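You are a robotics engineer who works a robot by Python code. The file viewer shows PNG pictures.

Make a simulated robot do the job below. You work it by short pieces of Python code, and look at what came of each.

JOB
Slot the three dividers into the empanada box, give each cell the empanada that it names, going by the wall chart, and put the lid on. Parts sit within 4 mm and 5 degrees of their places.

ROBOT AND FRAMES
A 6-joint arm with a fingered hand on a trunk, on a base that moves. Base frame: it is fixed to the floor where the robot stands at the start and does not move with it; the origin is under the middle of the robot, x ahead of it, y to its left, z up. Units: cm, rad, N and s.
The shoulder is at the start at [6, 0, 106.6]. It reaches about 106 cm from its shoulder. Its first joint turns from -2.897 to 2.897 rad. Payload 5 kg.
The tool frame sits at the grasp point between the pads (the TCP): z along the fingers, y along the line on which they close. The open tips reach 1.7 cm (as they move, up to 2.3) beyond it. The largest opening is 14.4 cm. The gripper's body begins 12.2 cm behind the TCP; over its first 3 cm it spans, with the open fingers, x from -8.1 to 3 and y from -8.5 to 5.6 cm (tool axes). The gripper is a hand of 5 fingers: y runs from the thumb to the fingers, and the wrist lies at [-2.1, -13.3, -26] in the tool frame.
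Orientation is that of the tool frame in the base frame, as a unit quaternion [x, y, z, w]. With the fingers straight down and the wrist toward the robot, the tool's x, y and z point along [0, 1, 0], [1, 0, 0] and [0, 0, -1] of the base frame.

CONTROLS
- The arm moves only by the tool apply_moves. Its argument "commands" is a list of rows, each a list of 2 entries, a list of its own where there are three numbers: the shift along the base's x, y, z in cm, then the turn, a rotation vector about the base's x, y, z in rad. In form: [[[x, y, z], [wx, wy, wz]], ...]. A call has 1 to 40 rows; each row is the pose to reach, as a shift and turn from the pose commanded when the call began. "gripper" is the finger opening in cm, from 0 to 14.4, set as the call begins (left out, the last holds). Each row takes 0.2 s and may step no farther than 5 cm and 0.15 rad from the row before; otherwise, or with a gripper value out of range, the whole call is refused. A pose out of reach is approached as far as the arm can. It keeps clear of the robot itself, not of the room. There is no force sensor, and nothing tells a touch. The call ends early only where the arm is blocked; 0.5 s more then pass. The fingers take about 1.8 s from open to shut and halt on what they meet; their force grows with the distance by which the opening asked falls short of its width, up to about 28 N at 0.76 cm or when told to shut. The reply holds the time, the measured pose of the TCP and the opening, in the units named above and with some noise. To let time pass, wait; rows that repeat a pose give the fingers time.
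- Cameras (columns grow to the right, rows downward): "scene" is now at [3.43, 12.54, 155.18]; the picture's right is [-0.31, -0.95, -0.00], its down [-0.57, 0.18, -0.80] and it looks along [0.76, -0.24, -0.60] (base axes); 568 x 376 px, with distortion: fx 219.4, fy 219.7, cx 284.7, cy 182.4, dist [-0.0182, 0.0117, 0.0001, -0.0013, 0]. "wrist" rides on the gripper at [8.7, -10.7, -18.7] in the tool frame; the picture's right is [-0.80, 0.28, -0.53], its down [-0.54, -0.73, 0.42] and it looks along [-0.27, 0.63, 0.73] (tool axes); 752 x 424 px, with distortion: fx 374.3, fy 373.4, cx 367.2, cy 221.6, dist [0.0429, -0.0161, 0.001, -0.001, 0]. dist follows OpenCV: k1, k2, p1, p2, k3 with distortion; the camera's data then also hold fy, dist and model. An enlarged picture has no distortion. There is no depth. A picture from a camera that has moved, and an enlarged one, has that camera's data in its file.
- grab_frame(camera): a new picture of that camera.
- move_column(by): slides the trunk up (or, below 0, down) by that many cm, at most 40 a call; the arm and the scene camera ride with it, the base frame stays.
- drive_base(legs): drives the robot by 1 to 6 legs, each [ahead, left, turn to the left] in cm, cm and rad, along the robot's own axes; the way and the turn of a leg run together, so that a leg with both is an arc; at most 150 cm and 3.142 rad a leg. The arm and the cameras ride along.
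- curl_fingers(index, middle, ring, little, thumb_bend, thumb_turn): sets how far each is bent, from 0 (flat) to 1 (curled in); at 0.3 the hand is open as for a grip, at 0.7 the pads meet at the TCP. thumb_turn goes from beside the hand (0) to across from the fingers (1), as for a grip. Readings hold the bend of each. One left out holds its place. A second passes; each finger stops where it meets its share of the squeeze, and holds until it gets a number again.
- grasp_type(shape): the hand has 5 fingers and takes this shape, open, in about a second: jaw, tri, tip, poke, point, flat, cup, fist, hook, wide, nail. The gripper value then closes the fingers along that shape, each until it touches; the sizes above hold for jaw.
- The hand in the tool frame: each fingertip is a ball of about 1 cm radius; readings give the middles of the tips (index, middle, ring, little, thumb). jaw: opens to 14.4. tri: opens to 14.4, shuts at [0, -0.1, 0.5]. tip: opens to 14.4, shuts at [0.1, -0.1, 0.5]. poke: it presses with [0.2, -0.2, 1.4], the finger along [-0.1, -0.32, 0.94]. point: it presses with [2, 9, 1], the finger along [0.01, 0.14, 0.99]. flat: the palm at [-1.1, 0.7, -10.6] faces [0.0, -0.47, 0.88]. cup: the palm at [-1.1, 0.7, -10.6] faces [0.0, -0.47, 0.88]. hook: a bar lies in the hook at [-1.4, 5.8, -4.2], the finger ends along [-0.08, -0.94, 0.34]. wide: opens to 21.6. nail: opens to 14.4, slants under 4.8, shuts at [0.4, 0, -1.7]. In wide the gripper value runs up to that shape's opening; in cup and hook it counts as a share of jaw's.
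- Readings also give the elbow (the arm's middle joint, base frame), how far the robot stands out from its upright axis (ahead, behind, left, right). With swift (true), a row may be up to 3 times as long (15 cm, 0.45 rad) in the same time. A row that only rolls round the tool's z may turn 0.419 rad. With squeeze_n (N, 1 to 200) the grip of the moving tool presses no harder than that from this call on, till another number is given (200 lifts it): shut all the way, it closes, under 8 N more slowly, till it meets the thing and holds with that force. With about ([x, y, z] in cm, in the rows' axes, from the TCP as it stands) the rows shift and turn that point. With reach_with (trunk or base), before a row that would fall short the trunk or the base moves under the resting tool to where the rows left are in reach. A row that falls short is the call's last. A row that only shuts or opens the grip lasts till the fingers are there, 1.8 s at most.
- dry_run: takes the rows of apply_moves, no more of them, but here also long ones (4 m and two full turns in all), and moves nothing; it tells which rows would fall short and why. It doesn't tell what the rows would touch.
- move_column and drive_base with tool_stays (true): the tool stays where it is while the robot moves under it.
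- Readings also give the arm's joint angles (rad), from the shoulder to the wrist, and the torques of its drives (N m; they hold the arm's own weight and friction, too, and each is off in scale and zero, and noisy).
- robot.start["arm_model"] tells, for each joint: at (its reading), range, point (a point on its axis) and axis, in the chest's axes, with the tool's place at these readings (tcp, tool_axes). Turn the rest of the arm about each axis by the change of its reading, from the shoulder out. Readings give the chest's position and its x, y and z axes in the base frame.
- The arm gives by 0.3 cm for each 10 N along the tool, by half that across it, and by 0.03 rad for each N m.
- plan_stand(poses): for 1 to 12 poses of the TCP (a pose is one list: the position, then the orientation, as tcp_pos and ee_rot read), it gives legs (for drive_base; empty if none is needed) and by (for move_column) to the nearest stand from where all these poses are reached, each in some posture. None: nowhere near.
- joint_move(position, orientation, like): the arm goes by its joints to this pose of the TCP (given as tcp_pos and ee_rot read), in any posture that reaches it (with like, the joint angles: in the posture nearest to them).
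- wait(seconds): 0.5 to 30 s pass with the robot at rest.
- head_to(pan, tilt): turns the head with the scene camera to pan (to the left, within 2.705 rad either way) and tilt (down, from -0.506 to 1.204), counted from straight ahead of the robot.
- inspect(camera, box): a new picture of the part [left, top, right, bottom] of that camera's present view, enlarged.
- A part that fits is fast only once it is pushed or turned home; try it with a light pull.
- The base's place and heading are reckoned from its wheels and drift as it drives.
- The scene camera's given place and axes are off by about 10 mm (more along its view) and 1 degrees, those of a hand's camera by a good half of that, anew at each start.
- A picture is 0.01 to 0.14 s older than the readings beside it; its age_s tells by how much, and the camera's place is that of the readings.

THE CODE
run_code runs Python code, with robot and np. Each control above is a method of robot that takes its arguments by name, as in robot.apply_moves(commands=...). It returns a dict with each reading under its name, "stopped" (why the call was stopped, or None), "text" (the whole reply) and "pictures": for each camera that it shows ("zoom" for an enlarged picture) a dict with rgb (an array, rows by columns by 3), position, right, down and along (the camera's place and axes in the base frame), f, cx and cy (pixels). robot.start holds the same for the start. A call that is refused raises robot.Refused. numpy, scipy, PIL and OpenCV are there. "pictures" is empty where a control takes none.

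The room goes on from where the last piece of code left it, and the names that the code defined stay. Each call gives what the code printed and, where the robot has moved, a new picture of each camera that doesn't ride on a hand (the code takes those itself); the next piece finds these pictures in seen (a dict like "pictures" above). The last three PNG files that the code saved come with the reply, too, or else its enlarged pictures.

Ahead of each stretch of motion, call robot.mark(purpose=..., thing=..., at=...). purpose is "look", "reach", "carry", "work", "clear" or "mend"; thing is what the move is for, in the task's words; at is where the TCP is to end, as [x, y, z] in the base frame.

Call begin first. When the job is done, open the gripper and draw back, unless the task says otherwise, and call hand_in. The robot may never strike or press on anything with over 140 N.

Request:
begin()

```text
The code runs in /workdir/runs/start0.
time_s: 0.0
tcp_pos: [37.01, -26.64, 111.93]
ee_rot: [0.707, 0.708, 0.0, 0.0]
gripper_width: 14.34
shape: jaw
bend: [0.3, 0.3, 0.3, 0.3, 0.3, 0.97]
fingertips: [[0.94, 8.08, 0.52], [-1.6, 8.21, 0.6], [-3.85, 8.3, -0.04], [-6.1, 7.95, -2.63], [-0.01, -8.26, 0.28]]
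joint angles: [1.023, -0.318, 0.0, 2.066, 0.25, 1.3, -1.588]
joint torques: [0.68, -11.79, 1.29, -17.71, 2.46, 0.04, 0.19]
elbow: [1.96, 6.13, 141.38]
trunk travel left (down, up): [-47.5, 11.5]
robot x, y, heading: [0.17, -0.05, -0.003]
stands out: [47.7, 31.9, 31.9, 35.5]
chest position: [0.01, -0.07, 106.62]
chest axes: [[1.0, 0.0, -0.0001], [0.0, 1.0, 0.0001], [0.0001, -0.0001, 1.0]]
head pan, tilt: [-0.311, 0.646]
at 0 s; pictures: scene
```

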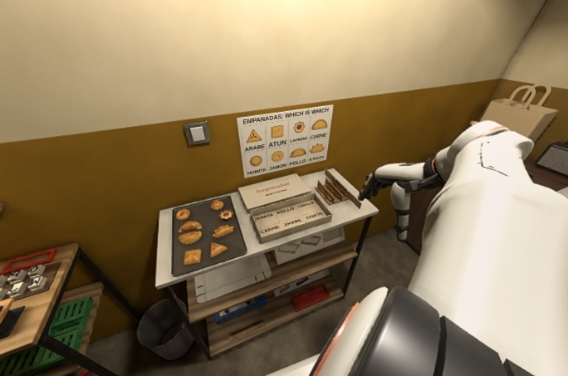

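```python
from PIL import Image
import cv2, json
print(robot.start.keys())
for k,v in robot.start.items():
    if k!='pictures': print(k, v)
p=robot.start['pictures']['scene']
print({k:v for k,v in p.items() if k!='rgb'})
def zoom(box,name,cam='scene'):
    r=robot.inspect(camera=cam,box=box)
    z=r['pictures']['zoom']
    Image.fromarray(z['rgb']).save(name)
    print(name,z['rgb'].shape,{k:v for k,v in z.items() if k!='rgb'})
    return z
z1=zoom([228,98,342,184],'chart.png')
z2=zoom([150,185,260,290],'tray.png')
z3=zoom([230,160,385,260],'box.png')
```

```text
dict_keys(['stopped', 'text', 'time_s', 'tcp_pos', 'ee_rot', 'gripper_width', 'shape', 'bend', 'fingertips', 'joint angles', 'joint torques', 'elbow', 'trunk travel left (down, up)', 'robot x, y, heading', 'stands out', 'chest position', 'chest axes', 'head pan, tilt', 'pictures', 'arm_model'])
stopped None
text time_s: 0.0
tcp_pos: [37.01, -26.64, 111.93]
ee_rot: [0.707, 0.708, 0.0, 0.0]
gripper_width: 14.34
shape: jaw
bend: [0.3, 0.3, 0.3, 0.3, 0.3, 0.97]
fingertips: [[0.94, 8.08, 0.52], [-1.6, 8.21, 0.6], [-3.85, 8.3, -0.04], [-6.1, 7.95, -2.63], [-0.01, -8.26, 0.28]]
joint angles: [1.023, -0.318, 0.0, 2.066, 0.25, 1.3, -1.588]
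joint torques: [0.68, -11.79, 1.29, -17.71, 2.46, 0.04, 0.19]
elbow: [1.96, 6.13, 141.38]
trunk travel left (down, up): [-47.5, 11.5]
robot x, y, heading: [0.17, -0.05, -0.003]
stands out: [47.7, 31.9, 31.9, 35.5]
chest position: [0.01, -0.07, 106.62]
chest axes: [[1.0, 0.0, -0.0001], [0.0, 1.0, 0.0001], [0.0001, -0.0001, 1.0]]
head pan, tilt: [-0.311, 0.646]
time_s 0.0
tcp_pos [37.01, -26.64, 111.93]
ee_rot [0.707, 0.708, 0.0, 0.0]
gripper_width 14.34
shape jaw
bend [0.3, 0.3, 0.3, 0.3, 0.3, 0.97]
fingertips [[0.94, 8.08, 0.52], [-1.6, 8.21, 0.6], [-3.85, 8.3, -0.04], [-6.1, 7.95, -2.63], [-0.01, -8.26, 0.28]]
joint angles [1.023, -0.318, 0.0, 2.066, 0.25, 1.3, -1.588]
joint torques [0.68, -11.79, 1.29, -17.71, 2.46, 0.04, 0.19]
elbow [1.96, 6.13, 141.38]
trunk travel left (down, up) [-47.5, 11.5]
robot x, y, heading [0.17, -0.05, -0.003]
stands out [47.7, 31.9, 31.9, 35.5]
chest position [0.01, -0.07, 106.62]
chest axes [[1.0, 0.0, -0.0001], [0.0, 1.0, 0.0001], [0.0001, -0.0001, 1.0]]
head pan, tilt [-0.311, 0.646]
arm_model {'at': [1.02241, -0.31782, 0.0, 2.06682, 0.24906, 1.30062, -1.5879], 'range': [[-2.86234, 2.86234], [-1.46608, 2.05949], [0.0, 0.0], [0.03491, 2.56563], [-2.86234, 2.86234], [-2.86234, 2.86234], [-3.00197, 3.00197]], 'point': [[5.99, 0.01, -17.14], [5.99, 0.01, 0.02], [4.26, 2.84, 10.1], [2.17, 6.28, 34.85], [9.26, -5.34, 36.37], [23.57, -28.77, 31.43], [27.79, -28.77, 25.84]], 'axis': [[0.0001, -0.0001, -1.0], [0.8534, 0.5212, 0.0], [0.0, 0.0, 0.0], [0.8534, 0.5212, 0.0], [0.513, -0.8399, -0.1771], [0.9925, -0.0149, 0.1215], [0.6017, -0.0001, -0.7987]], 'slides': [False, False, False, False, False, False, False], 'tcp': [36.9, -26.65, 5.41], 'tool_axes': [[0.0001, 1.0, -0.0001], [1.0, -0.0001, -0.0001], [-0.0001, -0.0001, -1.0]]}
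{'position': array([  3.43,  12.54, 155.18]), 'right': array([-3.06e-01, -9.52e-01, -1.00e-04]), 'down': array([-0.5734,  0.1844, -0.7983]), 'along': array([ 0.76  , -0.2442, -0.6023]), 'f': 219.4, 'cx': 284.7, 'cy': 182.4, 'fy': 219.7, 'dist': array([-0.0182,  0.0117,  0.0001, -0.0013,  0.    ]), 'model': 'radial', 'age_s': 0.025}
chart.png (377, 568, 3) {'position': array([  3.43,  12.54, 155.18]), 'right': array([-3.06e-01, -9.52e-01, -1.00e-04]), 'down': array([-0.5734,  0.1844, -0.7983]), 'along': array([ 0.76  , -0.2442, -0.6023]), 'f': 958.2, 'cx': 282.1, 'cy': 369.6, 'age_s': 0.025}
tray.png (377, 568, 3) {'position': array([  3.43,  12.54, 155.18]), 'right': array([-3.06e-01, -9.52e-01, -1.00e-04]), 'down': array([-0.5734,  0.1844, -0.7983]), 'along': array([ 0.76  , -0.2442, -0.6023]), 'f': 783.6, 'cx': 569.4, 'cy': -9.3, 'age_s': 0.025}
box.png (377, 568, 3) {'position': array([  3.43,  12.54, 155.18]), 'right': array([-3.06e-01, -9.52e-01, -1.00e-04]), 'down': array([-0.5734,  0.1844, -0.7983]), 'along': array([ 0.76  , -0.2442, -0.6023]), 'f': 799.8, 'cx': 199.7, 'cy': 86.9, 'age_s': 0.025}
at 0 s; pictures: chart.png, tray.png, box.png
```

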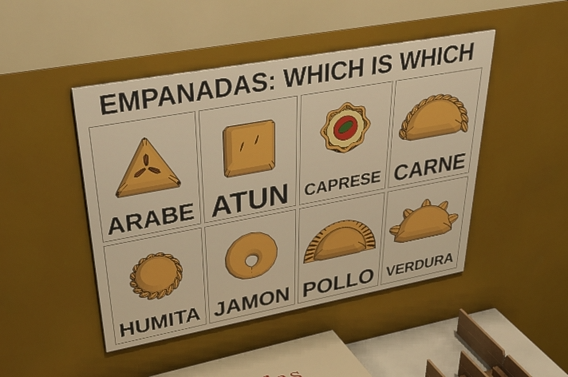

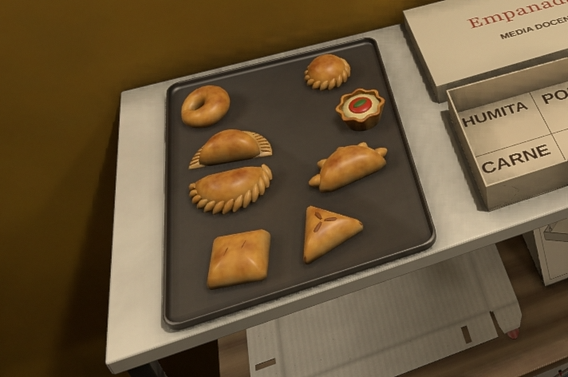

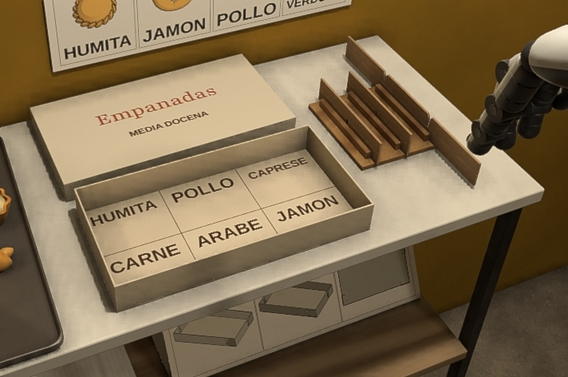

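```python
z4=zoom([305,163,375,215],'div.png')
z5=zoom([245,190,340,252],'box2.png')
z6=zoom([262,215,355,275],'sheet.png')
```

```text
div.png (377, 568, 3) {'position': array([  3.43,  12.54, 155.18]), 'right': array([-3.06e-01, -9.52e-01, -1.00e-04]), 'down': array([-0.5734,  0.1844, -0.7983]), 'along': array([ 0.76  , -0.2442, -0.6023]), 'f': 1584.8, 'cx': -117.0, 'cy': 140.5, 'age_s': 0.025}
box2.png (377, 568, 3) {'position': array([  3.43,  12.54, 155.18]), 'right': array([-3.06e-01, -9.52e-01, -1.00e-04]), 'down': array([-0.5734,  0.1844, -0.7983]), 'along': array([ 0.76  , -0.2442, -0.6023]), 'f': 1308.0, 'cx': 236.8, 'cy': -42.3, 'age_s': 0.025}
sheet.png (377, 568, 3) {'position': array([  3.43,  12.54, 155.18]), 'right': array([-3.06e-01, -9.52e-01, -1.00e-04]), 'down': array([-0.5734,  0.1844, -0.7983]), 'along': array([ 0.76  , -0.2442, -0.6023]), 'f': 1333.5, 'cx': 137.8, 'cy': -193.4, 'age_s': 0.025}
at 0 s; pictures: div.png, box2.png, sheet.png
```

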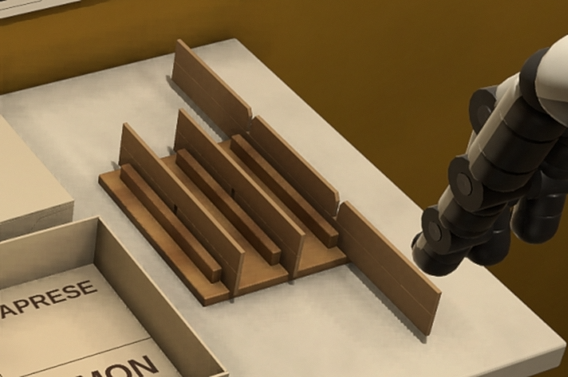

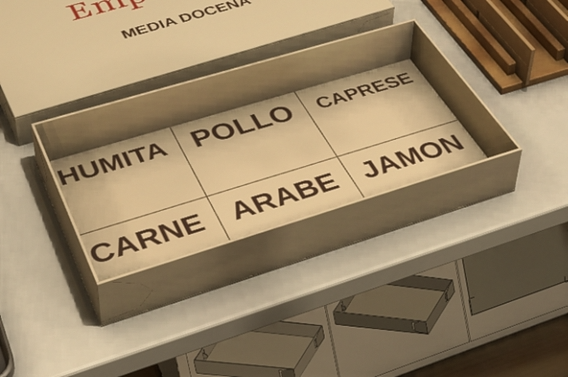

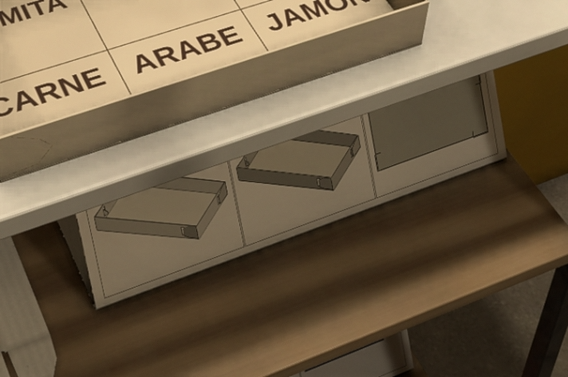

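```python
r=robot.grab_frame(camera='wrist')
w0=r['pictures']['wrist']
print({k:v for k,v in w0.items() if k!='rgb'})
Image.fromarray(w0['rgb']).save('w0.png')
r=robot.grab_frame(camera='scene')
s0=r['pictures']['scene']
Image.fromarray(s0['rgb']).resize((1704,1128),Image.LANCZOS).save('s0.png')
```

```text
{'position': array([ 26.24, -18.2 , 130.7 ]), 'right': array([ 0.2834, -0.7966,  0.534 ]), 'down': array([-0.7273, -0.5415, -0.4216]), 'along': array([ 0.625 , -0.2689, -0.7328]), 'f': 374.3, 'cx': 367.2, 'cy': 221.6, 'fy': 373.4, 'dist': array([ 0.0429, -0.0161,  0.001 , -0.001 ,  0.    ]), 'model': 'radial', 'age_s': 0.035}
at 0 s; pictures: w0.png, s0.png
```

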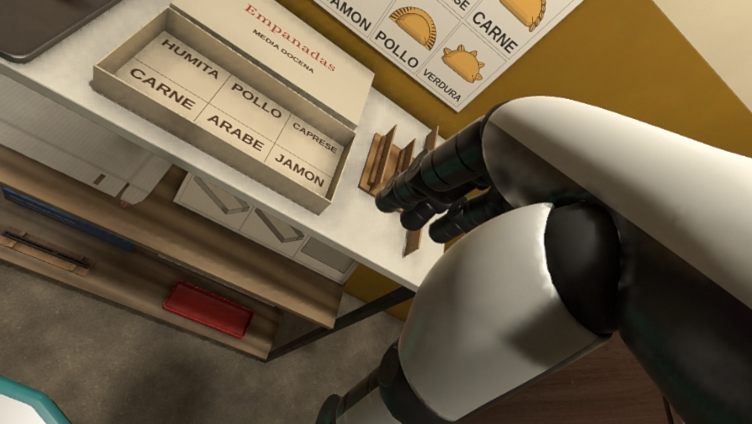

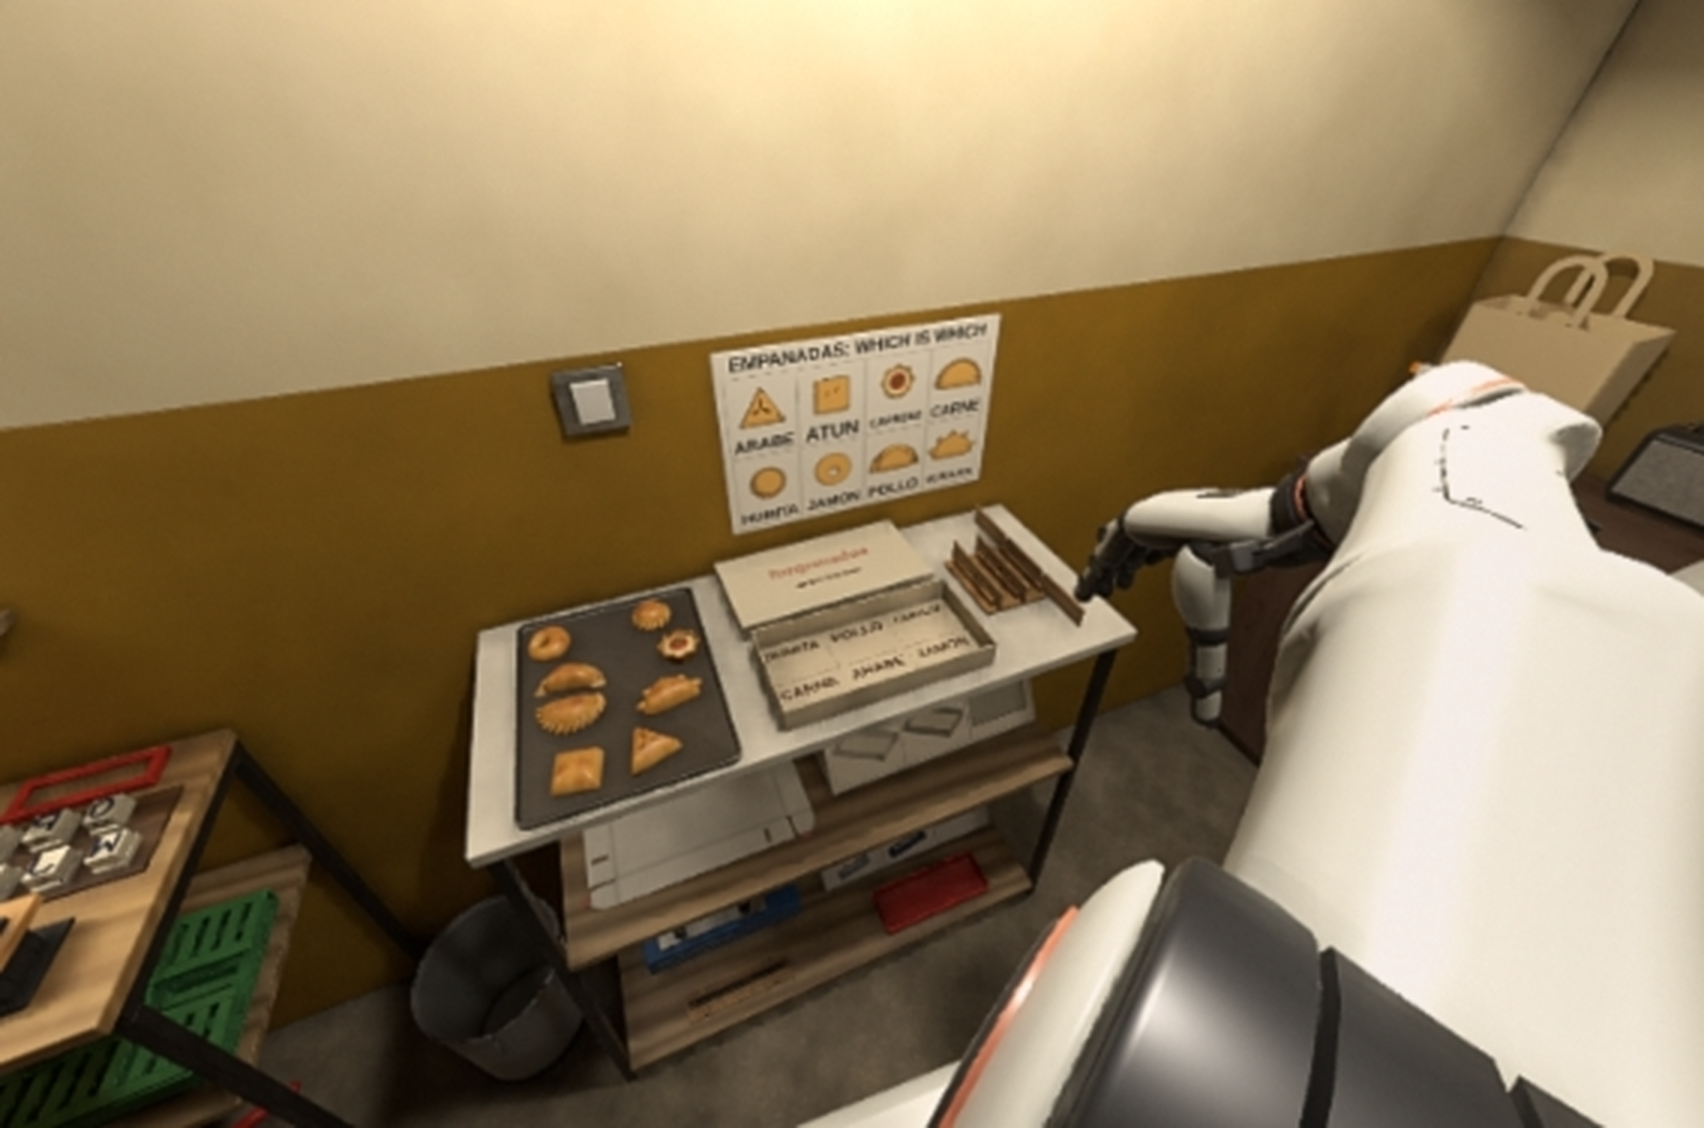

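```python
from scipy.spatial.transform import Rotation as Rot
def ray(p,u,v):
    if 'dist' in p and p.get('dist') is not None:
        K=np.array([[p['f'],0,p['cx']],[0,p.get('fy',p['f']),p['cy']],[0,0,1]])
        x,y=cv2.undistortPoints(np.array([[[u,v]]],float),K,np.array(p['dist']))[0,0]
    else:
        x=(u-p['cx'])/p['f']; y=(v-p['cy'])/p.get('fy',p['f'])
    d=np.array(p['right'])*x+np.array(p['down'])*y+np.array(p['along'])
    return np.array(p['position'],float), d/np.linalg.norm(d)
def onz(p,u,v,z):
    o,d=ray(p,u,v); return o+d*(z-o[2])/d[2]
def proj(p,P):
    P=np.atleast_2d(np.array(P,float))-np.array(p['position'])
    c=np.stack([P@p['right'],P@p['down'],P@p['along']],1)
    x=c[:,0]/c[:,2]; y=c[:,1]/c[:,2]
    if 'dist' in p and p.get('dist') is not None:
        k1,k2,p1,p2,k3=p['dist']; r2=x*x+y*y; f=1+k1*r2+k2*r2**2+k3*r2**3
        x,y=x*f+2*p1*x*y+p2*(r2+2*x*x), y*f+p1*(r2+2*y*y)+2*p2*x*y
    return np.stack([x*p['f']+p['cx'],y*p.get('fy',p['f'])+p['cy']],1)
def tri(obs):
    A=np.zeros((3,3));b=np.zeros(3);R=[]
    for p,u,v in obs:
        o,d=ray(p,u,v); M=np.eye(3)-np.outer(d,d); A+=M; b+=M@o; R.append((o,M))
    X=np.linalg.solve(A,b)
    return X,[round(float(np.linalg.norm(M@(X-o))),2) for o,M in R]
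np.set_printoptions(precision=2,suppress=True,linewidth=160)
zw1=zoom([70,0,390,225],'zw1.png','wrist')
zw2=zoom([330,100,480,300],'zw2.png','wrist')
```

```text
zw1.png (421, 752, 3) {'position': array([ 26.24, -18.2 , 130.7 ]), 'right': array([ 0.28, -0.8 ,  0.53]), 'down': array([-0.73, -0.54, -0.42]), 'along': array([ 0.62, -0.27, -0.73]), 'f': 705.6, 'cx': 628.4, 'cy': 414.1, 'age_s': 0.035}
zw2.png (421, 752, 3) {'position': array([ 26.24, -18.2 , 130.7 ]), 'right': array([ 0.28, -0.8 ,  0.53]), 'down': array([-0.73, -0.54, -0.42]), 'along': array([ 0.62, -0.27, -0.73]), 'f': 787.6, 'cx': 296.7, 'cy': 255.5, 'age_s': 0.035}
at 0 s; pictures: zw1.png, zw2.png
```

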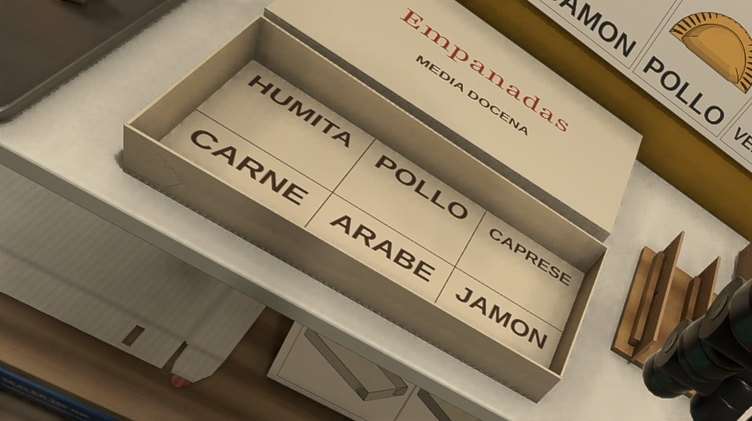

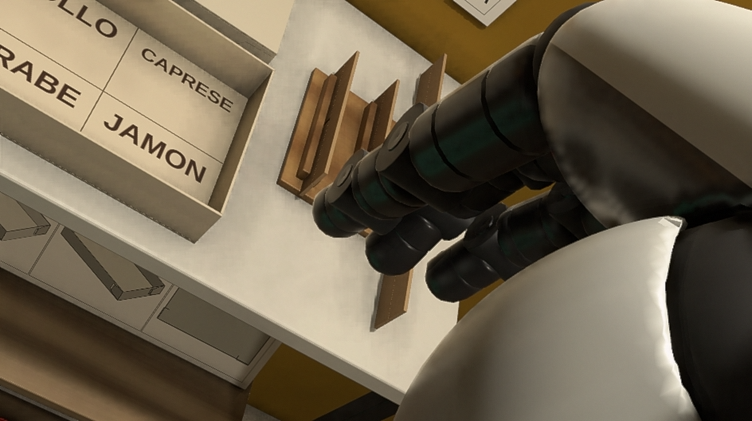

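```python
pts={
'box top NL':[(z5,96,282),(zw1,123,124)],
'box top FL':[(z5,32,123),(zw1,262,15)],
'box top FR':[(z5,414,20),(zw1,608,248)],
'box top NR':[(z5,522,150),(zw1,560,378)],
'box bot NL':[(z5,103,325),(zw1,123,170)],
'box bot NR':[(z5,515,191),(zw1,537,402)],
'cross1':[(z5,208,197),(zw1,333,192)],
'cross2':[(z5,337,156),(zw1,455,266)],
'lid top FR':[(z3,254,54),(zw1,642,137)],
'short1 far top':[(z4,125,123),(zw2,358,52)],
'short2 far top':[(z4,180,108),(zw2,398,80)],
'long far top':[(z4,179,39),(zw2,446,54)],
'long near bot':[(z4,428,336),(zw2,373,331)],
'rack NL bot':[(z4,205,306),(zw2,277,184)],
}
for k,o in pts.items(): print(k,*tri(o))
```

```text
box top NL [57.39  4.64 89.4 ] [0.36, 0.36]
box top FL [72.94  5.73 89.47] [0.54, 0.54]
box top FR [ 75.87 -25.58  88.97] [0.68, 0.68]
box top NR [ 61.06 -27.33  87.95] [0.57, 0.57]
box bot NL [57.24  4.52 85.33] [0.43, 0.43]
box bot NR [ 61.31 -27.5   83.36] [0.57, 0.57]
cross1 [66.14 -5.3  85.14] [0.58, 0.58]
cross2 [ 67.48 -15.8   84.69] [0.56, 0.56]
lid top FR [ 88.75 -22.93  92.11] [0.53, 0.53]
short1 far top [ 83.72 -31.2   89.81] [0.7, 0.7]
short2 far top [ 84.09 -35.66  89.86] [0.7, 0.7]
long far top [ 91.11 -39.06  90.64] [0.74, 0.74]
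long near bot [ 65.05 -44.99  81.93] [0.45, 0.45]
rack NL bot [ 70.52 -31.22  83.98] [0.62, 0.62]
at 0 s; pictures: none, as the robot has not moved
```

```python
Z=84.8
for k,(p,u,v,h) in {
'table NL':(z2,106,364,0),'table FL':(z2,122,91,0),'table NR':(z3,543,190,0),'table FR':(z3,376,36,0),
'jamon':(z2,204,104,2),'humita':(z2,327,70,2),'caprese':(z2,360,105,2.5),'pollo':(z2,230,147,2),'carne':(z2,230,187,2),'verdura':(z2,348,165,2),'atun':(z2,240,256,2),'arabe':(z2,326,230,2),
'lid FL':(z3,30,106,4),'lid FR':(z3,254,54,4),'lid NR':(z3,296,116,4),'lid NL':(z3,64,184,4),'lid NLb':(z3,69,201,0),
'box NL':(z5,96,282,4.5),'box FL':(z5,32,123,4.5),'box FR':(z5,414,20,4.5),'box NR':(z5,522,150,4.5),'box NLb':(z5,103,325,0),'box NRb':(z5,515,191,0),
'long far':(z4,179,39,4.5),'long near':(z4,440,293,4.5),'long near b':(z4,428,336,.5),
's1 far':(z4,125,123,4.5),'s1 near':(z4,243,251,4.5),'s2 far':(z4,180,108,4.5),'s2 near':(z4,304,232,4.5),
}.items(): print(k,onz(p,u,v,Z+h))
z7=zoom([232,168,322,222],'lid.png')
z8=zoom([168,195,240,243],'emp1.png')
z9=zoom([168,222,240,270],'emp2.png')
```

```text
table NL [51.26 41.67 84.8 ]
table FL [89.49 44.81 84.8 ]
table NR [ 58.79 -50.24  84.8 ]
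table FR [ 96.46 -46.9   84.8 ]
jamon [81.54 34.11 86.8 ]
humita [83.18 19.44 86.8 ]
caprese [75.03 16.04 87.3 ]
pollo [73.31 30.94 86.8 ]
carne [67.26 30.81 86.8 ]
verdura [66.47 18.31 86.8 ]
atun [57.86 29.66 86.8 ]
arabe [58.38 21.25 86.8 ]
lid FL [90.1  8.5 88.8]
lid FR [ 92.35 -24.34  88.8 ]
lid NR [ 77.27 -24.48  88.8 ]
lid NL [73.9   6.82 88.8 ]
lid NLb [74.99  6.42 84.8 ]
box NL [57.01  4.64 89.3 ]
box FL [72.33  5.81 89.3 ]
box FR [ 74.55 -24.95  89.3 ]
box NR [ 59.18 -26.33  89.3 ]
box NLb [57.1   4.45 84.8 ]
box NRb [ 59.44 -26.57  84.8 ]
long far [ 91.83 -39.31  89.3 ]
long near [ 61.37 -41.88  89.3 ]
long near b [ 61.67 -42.19  85.3 ]
s1 far [ 83.31 -30.93  89.3 ]
s1 near [ 68.56 -32.28  89.3 ]
s2 far [ 83.75 -35.4   89.3 ]
s2 near [ 69.02 -36.88  89.3 ]
lid.png (377, 568, 3) {'position': array([  3.43,  12.54, 155.18]), 'right': array([-0.31, -0.95, -0.  ]), 'down': array([-0.57,  0.18, -0.8 ]), 'along': array([ 0.76, -0.24, -0.6 ]), 'f': 1382.7, 'cx': 332.1, 'cy': 108.8, 'age_s': 0.025}
emp1.png (377, 568, 3) {'position': array([  3.43,  12.54, 155.18]), 'right': array([-0.31, -0.95, -0.  ]), 'down': array([-0.57,  0.18, -0.8 ]), 'along': array([ 0.76, -0.24, -0.6 ]), 'f': 1716.2, 'cx': 916.7, 'cy': -98.3, 'age_s': 0.025}
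emp2.png (377, 568, 3) {'position': array([  3.43,  12.54, 155.18]), 'right': array([-0.31, -0.95, -0.  ]), 'down': array([-0.57,  0.18, -0.8 ]), 'along': array([ 0.76, -0.24, -0.6 ]), 'f': 1710.3, 'cx': 914.5, 'cy': -308.6, 'age_s': 0.025}
at 0 s; pictures: lid.png, emp1.png, emp2.png
```

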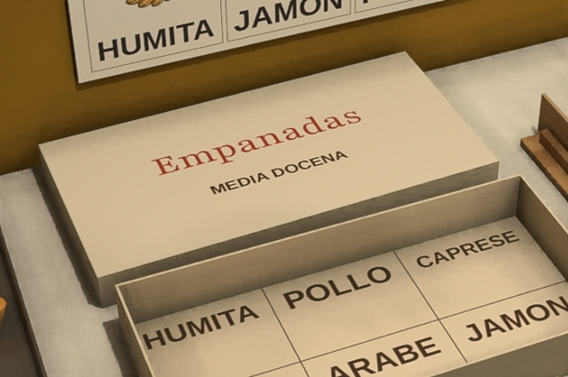

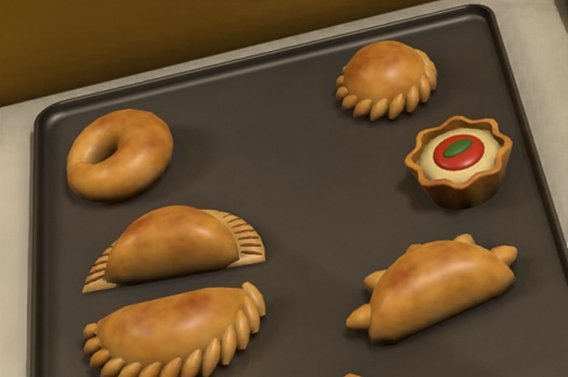

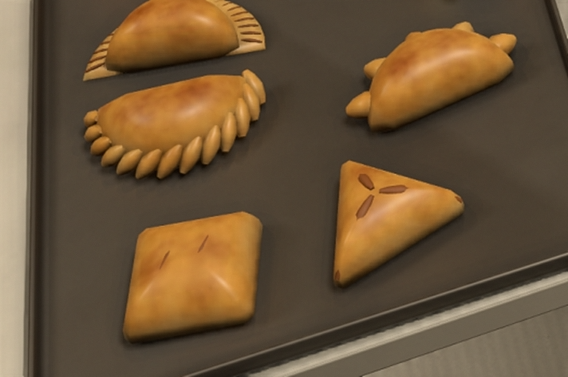

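```python
from scipy.optimize import least_squares
AM=robot.start['arm_model']
AT=np.array(AM['at']);RNG=np.array(AM['range']);PT=np.array(AM['point']);AX=np.array(AM['axis'])
T0=np.array(AM['tcp']);R0=np.array(AM['tool_axes']).T
def fk(q,full=False):
    R=np.eye(3);t=np.zeros(3);P=[]
    for i in range(7):
        P.append(R@PT[i]+t)
        if np.linalg.norm(AX[i])<.5: continue
        Ri=Rot.from_rotvec(AX[i]/np.linalg.norm(AX[i])*(q[i]-AT[i])).as_matrix()
        t=t+R@(PT[i]-Ri@PT[i]); R=R@Ri
    if full: return R@T0+t,R@R0,np.array(P)
    return R@T0+t,R@R0
IDX=[0,1,3,4,5,6]
def ik(p,R,q0,chest=np.array([0,0,106.6]),head=0):
    Rc=Rot.from_euler('z',head).as_matrix()
    pl=Rc.T@(np.array(p)-chest); Rl=Rc.T@R
    def f(x):
        q=np.zeros(7);q[IDX]=x
        a,b=fk(q)
        return np.r_[a-pl,30*Rot.from_matrix(b@Rl.T).as_rotvec()]
    s=least_squares(f,np.clip(np.array(q0)[IDX],RNG[IDX,0]+1e-3,RNG[IDX,1]-1e-3),bounds=(RNG[IDX,0],RNG[IDX,1]))
    q=np.zeros(7);q[IDX]=s.x
    return q,np.linalg.norm(s.fun)
RD=np.array([[0,1,0],[1,0,0],[0,0,-1.]]).T
def Rz(deg): return Rot.from_euler('z',deg,degrees=True).as_matrix()
def RT(yaw): return Rz(yaw)@RD   # yaw = heading of tool y (thumb->fingers)
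tests={'long grab':([76.5,-40.6,88.5],-85),'long grab2':([76.5,-40.6,88.5],95),'s1':([76,-31.6,88.5],-85),'s1b':([76,-31.6,88.5],95),'long put':([66,-10,88.5],5),
's put L':([65.5,-5,88.5],-85),'s put R':([66,-15.3,88.5],-85),'s put Lb':([65.5,-5,88.5],95),'jamon':([81.5,34,86.5],5),'humita':([83,19.4,86.5],5),'arabe':([58.4,21,86.5],5),'lid':([83,-8,88],5),'lid hi':([83,-8,98],5),'carne put':([61,0,88],5)}
for bx,by,cz in [(0,0,106.6),(12,0,106.6),(18,0,106.6),(18,0,116),(18,0,96)]:
    print('stand',bx,by,cz)
    for k,(p,y) in tests.items():
        q,e=ik(p,RT(y),AT,np.array([bx,by,cz]))
        print('   ',k,q,round(e,2))
poses=[list(p)+list(Rot.from_matrix(RT(y)).as_quat()) for k,(p,y) in tests.items() if k not in('long grab2','s1b','s put Lb')]
print(robot.plan_stand(poses=poses)['text'])
```

```text
stand 0 0 106.6
    long grab [ 0.39  1.01  0.    0.83  2.83 -1.25 -1.44] 0.0
    long grab2 [ 0.64  1.35  0.    0.21 -0.25  2.18 -2.99] 10.88
    s1 [ 0.27  0.88  0.    1.07  2.78 -1.24 -1.27] 0.0
    s1b [ 0.55  1.35  0.    0.21 -0.27  2.25 -2.94] 6.93
    long put [ 0.28  0.34  0.    1.96  0.66  0.37 -1.12] 0.0
    s put L [-0.14  0.53  0.    1.67 -1.1   1.32  1.65] 0.0
    s put R [ 0.04  0.53  0.    1.67  2.69 -1.19 -0.92] 0.0
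    s put Lb [ 0.28  0.75  0.    1.29  0.1   1.68 -2.65] 0.0
    jamon [-0.46  0.91  0.    1.07 -0.58  0.68  0.46] 0.0
    humita [-0.25  0.79  0.    1.27 -0.35  0.51  0.2 ] 0.0
    arabe [-0.42  0.25  0.    2.15  2.2  -0.27 -1.81] 0.0
    lid [ 0.17  0.75  0.    1.32  0.21  0.55 -0.66] 0.0
    lid hi [ 0.17  0.65  0.    1.22  0.06  0.77 -0.62] 0.0
    carne put [ 0.08  0.19  0.    2.18  0.59  0.19 -0.81] 0.0
stand 12 0 106.6
    long grab [ 0.46  0.65  0.    1.46  2.62 -0.96 -1.38] 0.0
    long grab2 [ 0.7   1.19  0.    0.5  -0.31  2.18 -3.  ] 5.84
    s1 [ 0.33  0.55  0.    1.63  2.59 -1.   -1.2 ] 0.0
    s1b [ 0.62  1.09  0.    0.69 -0.28  2.17 -3.  ] 1.92
    long put [ 0.36  0.07  0.    2.32  0.95  0.36 -1.47] 0.0
    s put L [-0.18  0.25  0.    2.08 -1.11  1.22  1.81] 0.0
    s put R [ 0.05  0.25  0.    2.09 -1.14  1.07  1.72] 0.0
    s put Lb [ 0.34  0.46  0.    1.77  0.17  1.51 -2.73] 0.0
    jamon [-0.55  0.61  0.    1.59  2.59 -0.51 -2.01] 0.0
    humita [-0.3   0.5   0.    1.77 -0.57  0.31  0.57] 0.0
    arabe [-0.58 -0.    0.    2.47  1.96 -0.35 -1.4 ] 0.0
    lid [ 0.21  0.45  0.    1.81  0.51  0.37 -0.92] 0.0
    lid hi [ 0.21  0.32  0.    1.72  0.22  0.59 -0.73] 0.0
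    carne put [ 0.11 -0.11  0.    2.53  0.9   0.17 -1.14] 0.0
stand 18 0 106.6
    long grab [ 0.51  0.52  0.    1.68  2.53 -0.85 -1.36] 0.0
    long grab2 [ 0.74  1.03  0.    0.79 -0.29  2.07 -3.  ] 5.33
    s1 [ 0.36  0.42  0.    1.84  2.51 -0.91 -1.17] 0.0
    s1b [ 0.66  0.9   0.    1.03 -0.22  2.   -3.  ] 2.02
    long put [ 0.43 -0.07  0.    2.48  1.    0.39 -1.6 ] 0.0
    s put L [-0.21  0.11  0.    2.26 -1.11  1.2   1.87] 0.0
    s put R [ 0.06  0.1   0.    2.27 -1.16  1.03  1.77] 0.0
    s put Lb [ 0.38  0.33  0.    1.97  0.18  1.47 -2.78] 0.0
    jamon [-0.61  0.49  0.    1.78  2.44 -0.48 -1.81] 0.0
    humita [-0.34  0.37  0.    1.97 -0.79  0.26  0.84] 0.0
    arabe [-0.69 -0.11  0.    2.57 -1.28  0.44  1.54] 0.98
    lid [ 0.24  0.31  0.    2.01  0.7   0.32 -1.11] 0.0
    lid hi [ 0.24  0.17  0.    1.92  0.3   0.55 -0.8 ] 0.0
    carne put [ 0.14 -0.2   0.    2.57  0.5   0.3  -0.83] 3.19
stand 18 0 116
    long grab [ 0.51  0.67  0.    1.7   2.32 -0.73 -1.18] 0.0
    long grab2 [ 0.74  1.18  0.    0.74 -0.25  1.96 -3.  ] 4.42
    s1 [ 0.36  0.58  0.    1.86  2.3  -0.79 -0.98] 0.0
    s1b [ 0.67  1.04  0.    1.03 -0.15  1.86 -3.  ] 1.34
    long put [ 0.43  0.2   0.    2.5   1.89  0.38 -2.53] 0.0
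    s put L [-0.21  0.33  0.    2.29 -1.18  1.    2.16] 0.0
    s put R [ 0.06  0.33  0.    2.3  -1.3   0.86  2.11] 0.0
    s put Lb [ 0.38  0.51  0.    1.99  0.3   1.26 -2.84] 0.0
    jamon [-0.6   0.66  0.    1.79  2.01 -0.37 -1.42] 0.0
    humita [-0.34  0.56  0.    1.98  1.46 -0.17 -1.17] 0.0
    arabe [-0.7   0.22  0.    2.57  1.27 -0.45 -0.5 ] 1.35
    lid [ 0.24  0.5   0.    2.03  1.53  0.23 -1.91] 0.0
    lid hi [ 0.24  0.3   0.    2.    0.66  0.34 -1.08] 0.0
    carne put [ 0.15  0.14  0.    2.57  2.13  0.21 -2.45] 4.11
stand 18 0 96
    long grab [ 0.51  0.39  0.    1.58 -0.97  1.04  1.07] 0.0
    long grab2 [ 0.74  0.9   0.    0.78 -0.35  2.2  -3.  ] 6.93
    s1 [ 0.36  0.28  0.    1.74 -1.03  1.11  1.21] 0.0
    s1b [ 0.66  0.78  0.    0.98 -0.31  2.18 -3.  ] 3.36
    long put [ 0.43 -0.28  0.    2.36  0.43  0.65 -1.11] 0.0
    s put L [-0.21 -0.07  0.    2.16 -1.11  1.46  1.57] 0.0
    s put R [ 0.06 -0.07  0.    2.17 -1.09  1.27  1.45] 0.0
    s put Lb [ 0.38  0.18  0.    1.87  0.04  1.73 -2.75] 0.0
    jamon [-0.6   0.35  0.    1.7  -0.74  0.68  0.74] 0.0
    humita [-0.34  0.21  0.    1.89 -0.49  0.51  0.4 ] 0.0
    arabe [-0.69 -0.38  0.    2.49 -0.85  0.67  0.92] 0.0
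    lid [ 0.24  0.16  0.    1.91  0.28  0.56 -0.79] 0.0
    lid hi [ 0.24  0.08  0.    1.76  0.09  0.83 -0.71] 0.0
    carne put [ 0.14 -0.53  0.    2.55  0.14  0.58 -0.58] 0.0
legs: [[15.0, 0.0, 0.0]]
by: -10.0
at 0 s; pictures: scene
```

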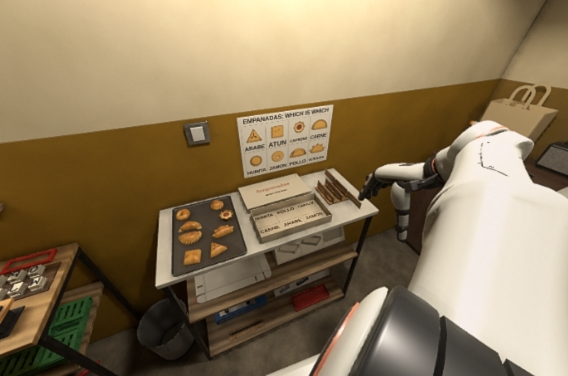

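```python
def follow(way,chest,q=AT,n=8):
    out=[]
    p0,y0=way[0][1:]
    for name,p,y in way[1:]:
        m6=9;me=0
        for s in np.linspace(0,1,n+1)[1:]:
            q,e=ik(np.array(p0)*(1-s)+np.array(p)*s,RT(y0*(1-s)+y*s),q,chest)
            m6=min(m6,q[5]);me=max(me,e)
        print('  %-10s'%name,q,'min q6 %.2f err %.2f'%(m6,me))
        p0,y0=p,y
way=[('start',[37,-26.6,103],0),('over long',[76.5,-40.6,98],-85),('long',[76.5,-40.6,88.5],-85),('up',[76.5,-40.6,96],-85),('ov box',[66,-10,96],5),('put',[66,-10,88.5],5),('s2',[73,-36,88.5],-85),('putL',[62,-5,88.5],-85),
('humita',[83,19.4,86.5],5),('put hum',[69,0,87],5),('jamon',[81.5,34,86.5],5),('put jam',[63,-21,87],5),('arabe',[58.4,21,86.5],-30),('put',[62,-10,87],45),('carne',[67,31,86.5],10),('carne put',[61,0,88],5),('lid',[83,-8,88],5),('lid put',[66,-10,92],5)]
for ch in ([0,0,106.6],[0,0,97],[8,0,97]):
    print(ch); follow(way,np.array(ch))
for i in range(3):
    r=robot.grab_frame(camera='wrist'); print(r['pictures']['wrist']['position'].round(3).tolist(),r['pictures']['wrist']['along'].tolist(),r.get('tcp_pos'),r.get('ee_rot'),r.get('time_s'))
print(r.keys())
```

```text
[0, 0, 106.6]
  over long  [ 0.39  0.97  0.    0.68 -1.02  1.46  0.81] min q6 0.55 err 0.00
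  long       [ 0.39  1.01  0.    0.83 -1.01  1.25  1.01] min q6 1.25 err 0.00
  up         [ 0.39  0.97  0.    0.72 -1.02  1.41  0.85] min q6 1.27 err 0.00
  ov box     [ 0.28  0.23  0.    1.9   0.37  0.53 -0.89] min q6 0.46 err 0.00
  put        [ 0.28  0.34  0.    1.96  0.66  0.37 -1.12] min q6 0.37 err 0.00
  s2         [ 0.35  0.83  0.    1.16 -1.03  1.15  1.18] min q6 0.26 err 0.00
  putL       [-0.15  0.44  0.    1.8  -1.1   1.28  1.7 ] min q6 1.13 err 0.00
  humita     [-0.25  0.79  0.    1.27 -0.35  0.51  0.2 ] min q6 0.51 err 0.00
  put hum    [ 0.07  0.39  0.    1.92  0.39  0.24 -0.63] min q6 0.24 err 0.00
  jamon      [-0.46  0.91  0.    1.07 -0.58  0.68  0.46] min q6 0.24 err 0.00
  put jam    [ 0.51  0.4   0.    1.91  0.8   0.5  -1.5 ] min q6 0.25 err 0.00
  arabe      [-0.58  0.34  0.    2.01 -1.18  0.83  1.61] min q6 0.12 err 0.00
  put        [ 0.41  0.45  0.    1.84 -2.01 -0.95  1.58] min q6 -0.95 err 0.00
  carne      [-0.39  0.49  0.    1.84 -2.77 -0.12  3.  ] min q6 -0.80 err 5.69
  carne put  [ 0.08  0.19  0.    2.18 -2.46 -0.19  2.43] min q6 -0.19 err 4.84
  lid        [ 0.17  0.75  0.    1.32 -2.65 -0.55  2.76] min q6 -0.55 err 0.00
  lid put    [ 0.28  0.28  0.    1.93 -2.41 -0.44  2.37] min q6 -0.52 err 0.00
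[0, 0, 97]
  over long  [ 0.39  1.1   0.    0.21 -1.13  1.81  0.47] min q6 0.82 err 0.50
  long       [ 0.39  0.97  0.    0.67 -1.02  1.46  0.8 ] min q6 1.46 err 0.21
  up         [ 0.39  1.13  0.    0.21 -1.13  1.8   0.49] min q6 1.48 err 0.02
  ov box     [ 0.28  0.14  0.    1.76  0.16  0.77 -0.78] min q6 0.72 err 0.00
  put        [ 0.28  0.2   0.    1.87  0.32  0.58 -0.86] min q6 0.58 err 0.00
  s2         [ 0.35  0.75  0.    1.06 -1.02  1.33  0.99] min q6 0.50 err 0.00
  putL       [-0.15  0.32  0.    1.71 -1.11  1.47  1.48] min q6 1.30 err 0.00
  humita     [-0.25  0.7   0.    1.19 -0.35  0.72  0.08] min q6 0.72 err 0.00
  put hum    [ 0.07  0.25  0.    1.85  0.11  0.48 -0.46] min q6 0.48 err 0.00
  jamon      [-0.46  0.83  0.    0.97 -0.55  0.88  0.31] min q6 0.48 err 0.00
  put jam    [ 0.51  0.26  0.    1.84  0.48  0.68 -1.24] min q6 0.48 err 0.00
  arabe      [-0.58  0.19  0.    1.94 -1.06  1.    1.32] min q6 0.40 err 0.00
  put        [ 0.41  0.31  0.    1.76  0.45  1.12 -1.92] min q6 0.40 err 0.00
  carne      [-0.5   0.39  0.    1.67 -0.56  0.58  0.49] min q6 0.45 err 0.00
  carne put  [ 0.08  0.03  0.    2.09  0.15  0.45 -0.49] min q6 0.43 err 0.00
  lid        [ 0.17  0.65  0.    1.22  0.06  0.76 -0.62] min q6 0.47 err 0.00
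  lid put    [ 0.28  0.17  0.    1.83  0.23  0.66 -0.81] min q6 0.66 err 0.00
[8, 0, 97]
  over long  [ 0.44  0.63  0.    1.01 -1.    1.42  0.78] min q6 0.79 err 0.00
  long       [ 0.43  0.66  0.    1.2  -0.99  1.21  0.99] min q6 1.21 err 0.00
  up         [ 0.44  0.63  0.    1.06 -0.99  1.37  0.82] min q6 1.23 err 0.00
  ov box     [ 0.33 -0.07  0.    2.    0.21  0.76 -0.87] min q6 0.67 err 0.00
  put        [ 0.33  0.    0.    2.11  0.4   0.56 -0.98] min q6 0.56 err 0.00
  s2         [ 0.39  0.51  0.    1.44 -1.01  1.16  1.11] min q6 0.45 err 0.00
  putL       [-0.18  0.12  0.    1.98 -1.11  1.43  1.56] min q6 1.16 err 0.00
  humita     [-0.28  0.47  0.    1.55 -0.39  0.58  0.22] min q6 0.58 err 0.00
  put hum    [ 0.08  0.05  0.    2.1   0.17  0.42 -0.5 ] min q6 0.42 err 0.00
  jamon      [-0.51  0.59  0.    1.36 -0.62  0.73  0.52] min q6 0.41 err 0.00
  put jam    [ 0.59  0.08  0.    2.06  0.56  0.7  -1.4 ] min q6 0.41 err 0.00
  arabe      [-0.68  0.03  0.    2.14 -1.09  1.05  1.42] min q6 0.38 err 0.00
  put        [ 0.48  0.13  0.    2.    0.48  1.12 -2.02] min q6 0.39 err 0.00
  carne      [-0.58  0.21  0.    1.91 -0.69  0.55  0.69] min q6 0.39 err 0.00
  carne put  [ 0.1  -0.19  0.    2.32  0.18  0.45 -0.54] min q6 0.41 err 0.00
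  lid        [ 0.2   0.43  0.    1.58  0.18  0.62 -0.68] min q6 0.45 err 0.00
  lid put    [ 0.33 -0.04  0.    2.06  0.3   0.65 -0.92] min q6 0.61 err 0.00
[26.24, -18.2, 130.7] [0.625, -0.2689, -0.7328] None None None
[26.24, -18.2, 130.7] [0.625, -0.2689, -0.7328] None None None
[26.24, -18.2, 130.7] [0.625, -0.2689, -0.7328] None None None
dict_keys(['stopped', 'text', 'taken', 'pictures'])
at 0 s; pictures: none, as the robot has not moved
```

```python
import time,pickle
def mosaic(cam,box,scale):
    base=robot.grab_frame(camera=cam)['pictures'][cam]
    H,W=base['rgb'].shape[:2]
    f=base['f']*scale
    l,t,r_,b=box
    cs=[]
    for u,v in [(l,t),(r_,t),(l,b),(r_,b),((l+r_)/2,t),((l+r_)/2,b),(l,(t+b)/2),(r_,(t+b)/2)]:
        o,d=ray(base,u,v); cs.append([d@base['right']/(d@base['along']),d@base['down']/(d@base['along'])])
    cs=np.array(cs);x0,y0=cs.min(0);x1,y1=cs.max(0)
    w,h=int((x1-x0)*f),int((y1-y0)*f);cx,cy=-x0*f,-y0*f
    acc=np.zeros((h,w,3),np.float32);wt=np.zeros((h,w),np.float32)
    tw,th=W/scale,H/scale
    nx=max(1,int(np.ceil((r_-l-tw)/(tw*.9)))+1);ny=max(1,int(np.ceil((b-t-th)/(th*.9)))+1)
    for a in (np.linspace(l,r_-tw,nx) if nx>1 else [(l+r_-tw)/2]):
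        for c in (np.linspace(t,b-th,ny) if ny>1 else [(t+b-th)/2]):
            a=min(max(a,0),W-tw);c=min(max(c,0),H-th)
            z=robot.inspect(camera=cam,box=[float(a),float(c),float(a+tw),float(c+th)])['pictures']['zoom']
            s=f/z['f'];M=np.array([[s,0,cx-s*z['cx']],[0,s,cy-s*z['cy']]])
            hh,ww=z['rgb'].shape[:2]
            m=np.outer(np.minimum(np.arange(hh),np.arange(hh)[::-1]).clip(0,20),np.minimum(np.arange(ww),np.arange(ww)[::-1]).clip(0,20)).astype(np.float32)
            mw=cv2.warpAffine(m,M,(w,h))
            acc+=cv2.warpAffine(z['rgb'].astype(np.float32),M,(w,h),flags=cv2.INTER_CUBIC,borderMode=cv2.BORDER_REPLICATE)*mw[...,None];wt+=mw
    rgb=(acc/np.maximum(wt,1e-6)[...,None]).clip(0,255).astype(np.uint8)
    return dict(rgb=rgb,position=np.array(z['position']),right=np.array(z['right']),down=np.array(z['down']),along=np.array(z['along']),f=f,cx=cx,cy=cy,cam=cam)
def save(p,name): Image.fromarray(p['rgb'] if isinstance(p,dict) else p).save(name)
t=time.time()
S0=mosaic('scene',[148,155,388,295],6); print(time.time()-t,S0['rgb'].shape)
W0=mosaic('wrist',[0,0,480,300],3); print(time.time()-t,W0['rgb'].shape)
save(S0,'S0.png');save(W0,'W0.png')
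```

```text
9.296627521514893 (844, 1448, 3)
19.199095249176025 (892, 1408, 3)
at 0 s; pictures: S0.png, W0.png
```

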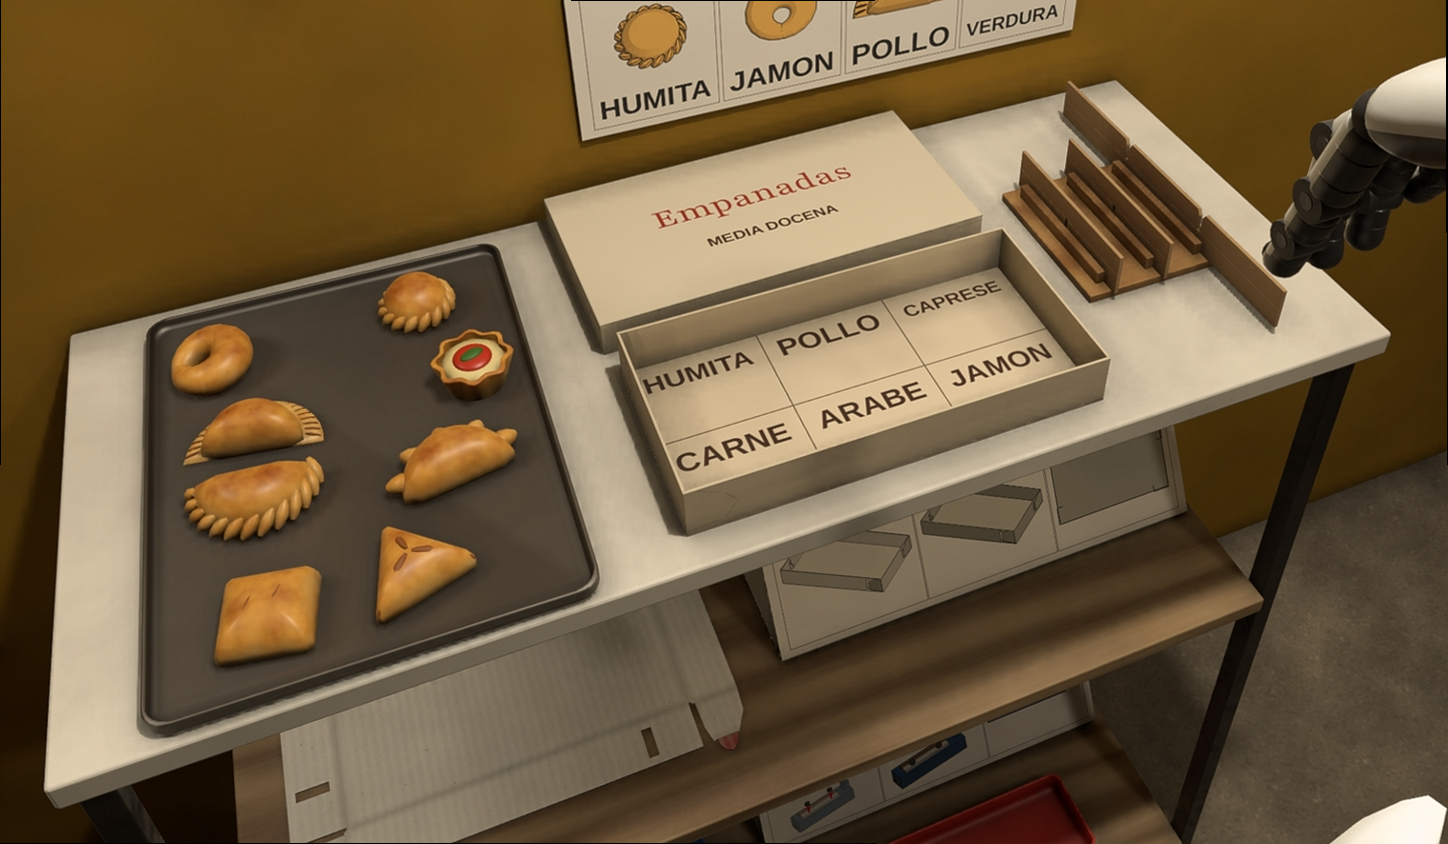

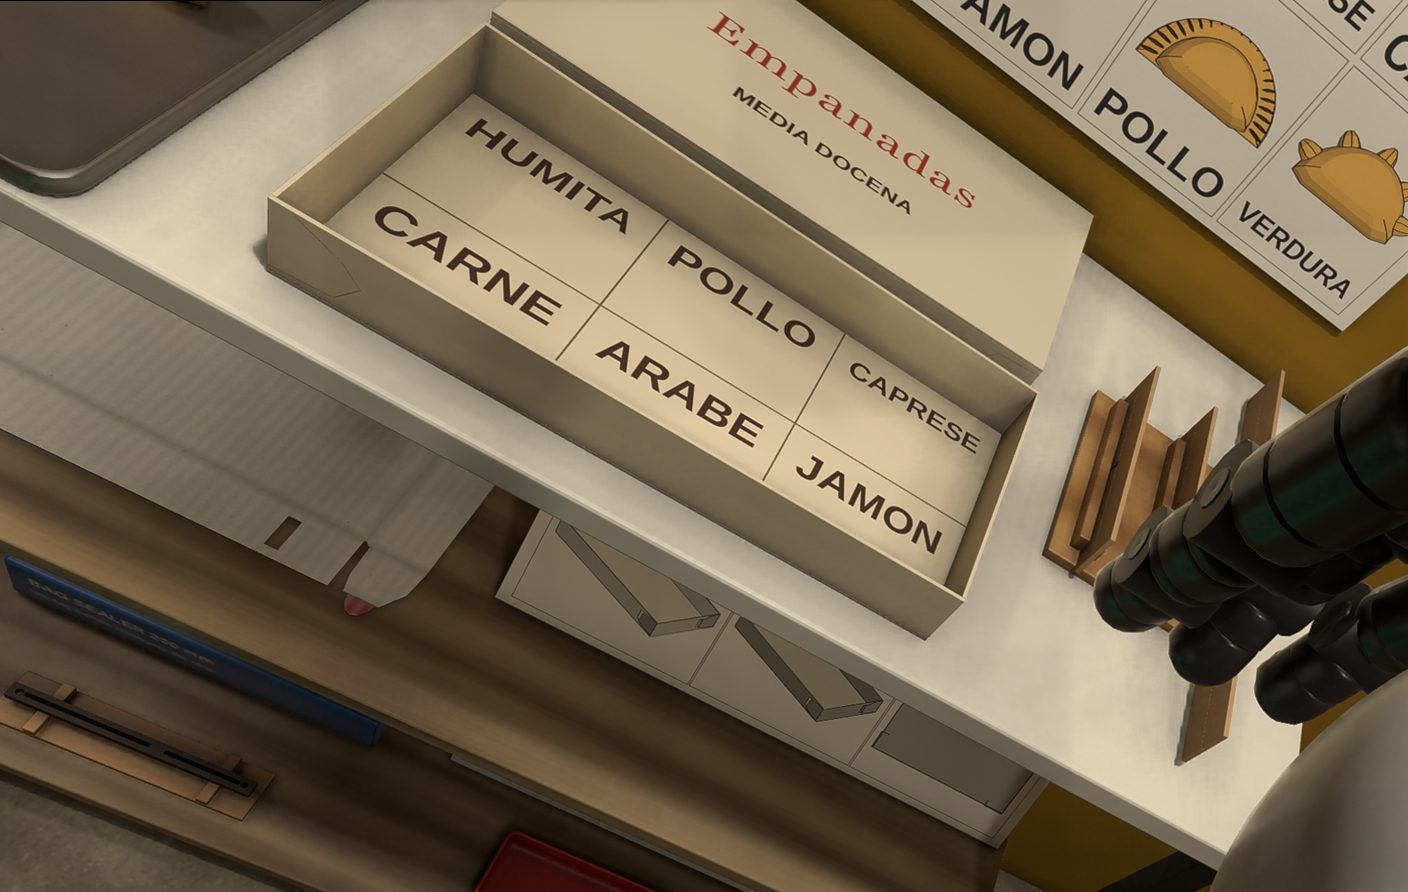

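```python
robot.mark(purpose='reach',thing='long divider',at=[76.5,-40.6,88.5])
r=robot.drive_base(legs=[[10,0,0]]); print(r['text'])
r=robot.move_column(by=-10); print(r['text'])
last=r
S1=mosaic('scene',[130,155,410,320],6)
W1=mosaic('wrist',[0,0,480,300],3)
save(S1,'S1.png');save(W1,'W1.png')
print({k:v for k,v in S1.items() if k!='rgb'});print({k:v for k,v in W1.items() if k!='rgb'})
```

```text
time_s: 1.4
tcp_pos: [46.58, -26.73, 111.98]
ee_rot: [0.706, 0.708, 0.0, 0.0]
gripper_width: 14.4
shape: jaw
bend: [0.3, 0.3, 0.3, 0.3, 0.3, 0.97]
fingertips: [[0.94, 8.08, 0.52], [-1.6, 8.21, 0.6], [-3.85, 8.3, -0.04], [-6.1, 7.95, -2.63], [-0.01, -8.26, 0.28]]
joint angles: [1.023, -0.318, 0.0, 2.066, 0.25, 1.3, -1.588]
joint torques: [0.34, -11.94, 1.26, -17.53, 2.47, 0.02, 0.25]
elbow: [12.0, 6.52, 141.39]
trunk travel left (down, up): [-47.5, 11.5]
robot x, y, heading: [9.92, 0.07, 0.002]
stands out: [47.7, 31.9, 31.9, 35.5]
chest position: [9.83, -0.0, 106.7]
chest axes: [[1.0, 0.0011, -0.0002], [-0.0011, 1.0, 0.0001], [0.0002, -0.0001, 1.0]]
head pan, tilt: [-0.311, 0.646]
time_s: 3.2
tcp_pos: [46.59, -26.49, 102.03]
ee_rot: [0.706, 0.708, 0.0, 0.0]
gripper_width: 14.4
shape: jaw
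bend: [0.3, 0.3, 0.3, 0.3, 0.3, 0.97]
fingertips: [[0.94, 8.08, 0.52], [-1.6, 8.21, 0.6], [-3.85, 8.3, -0.04], [-6.1, 7.95, -2.63], [-0.01, -8.26, 0.28]]
joint angles: [1.023, -0.318, 0.0, 2.066, 0.25, 1.3, -1.588]
joint torques: [0.26, -12.04, 1.39, -17.73, 2.62, -0.01, 0.2]
elbow: [11.78, 6.61, 131.53]
trunk travel left (down, up): [-37.5, 21.5]
robot x, y, heading: [9.93, 0.07, 0.002]
stands out: [47.7, 31.9, 31.9, 35.5]
chest position: [9.67, -0.01, 96.67]
chest axes: [[1.0, 0.0011, 0.0], [-0.0011, 1.0, 0.0001], [0.0, -0.0001, 1.0]]
head pan, tilt: [-0.311, 0.646]
{'position': array([ 13.13,  12.58, 145.22]), 'right': array([-0.3 , -0.95, -0.  ]), 'down': array([-0.57,  0.18, -0.8 ]), 'along': array([ 0.76, -0.24, -0.6 ]), 'f': 1316.4, 'cx': np.float64(931.4946888262932), 'cy': np.float64(165.2690094705466), 'cam': 'scene'}
{'position': array([ 35.9 , -17.94, 120.76]), 'right': array([ 0.29, -0.8 ,  0.53]), 'down': array([-0.73, -0.54, -0.42]), 'along': array([ 0.63, -0.27, -0.73]), 'f': 1122.9, 'cx': np.float64(1071.1701233344916), 'cy': np.float64(657.8917804310495), 'cam': 'wrist'}
at 3 s; pictures: scene, S1.png, W1.png
```

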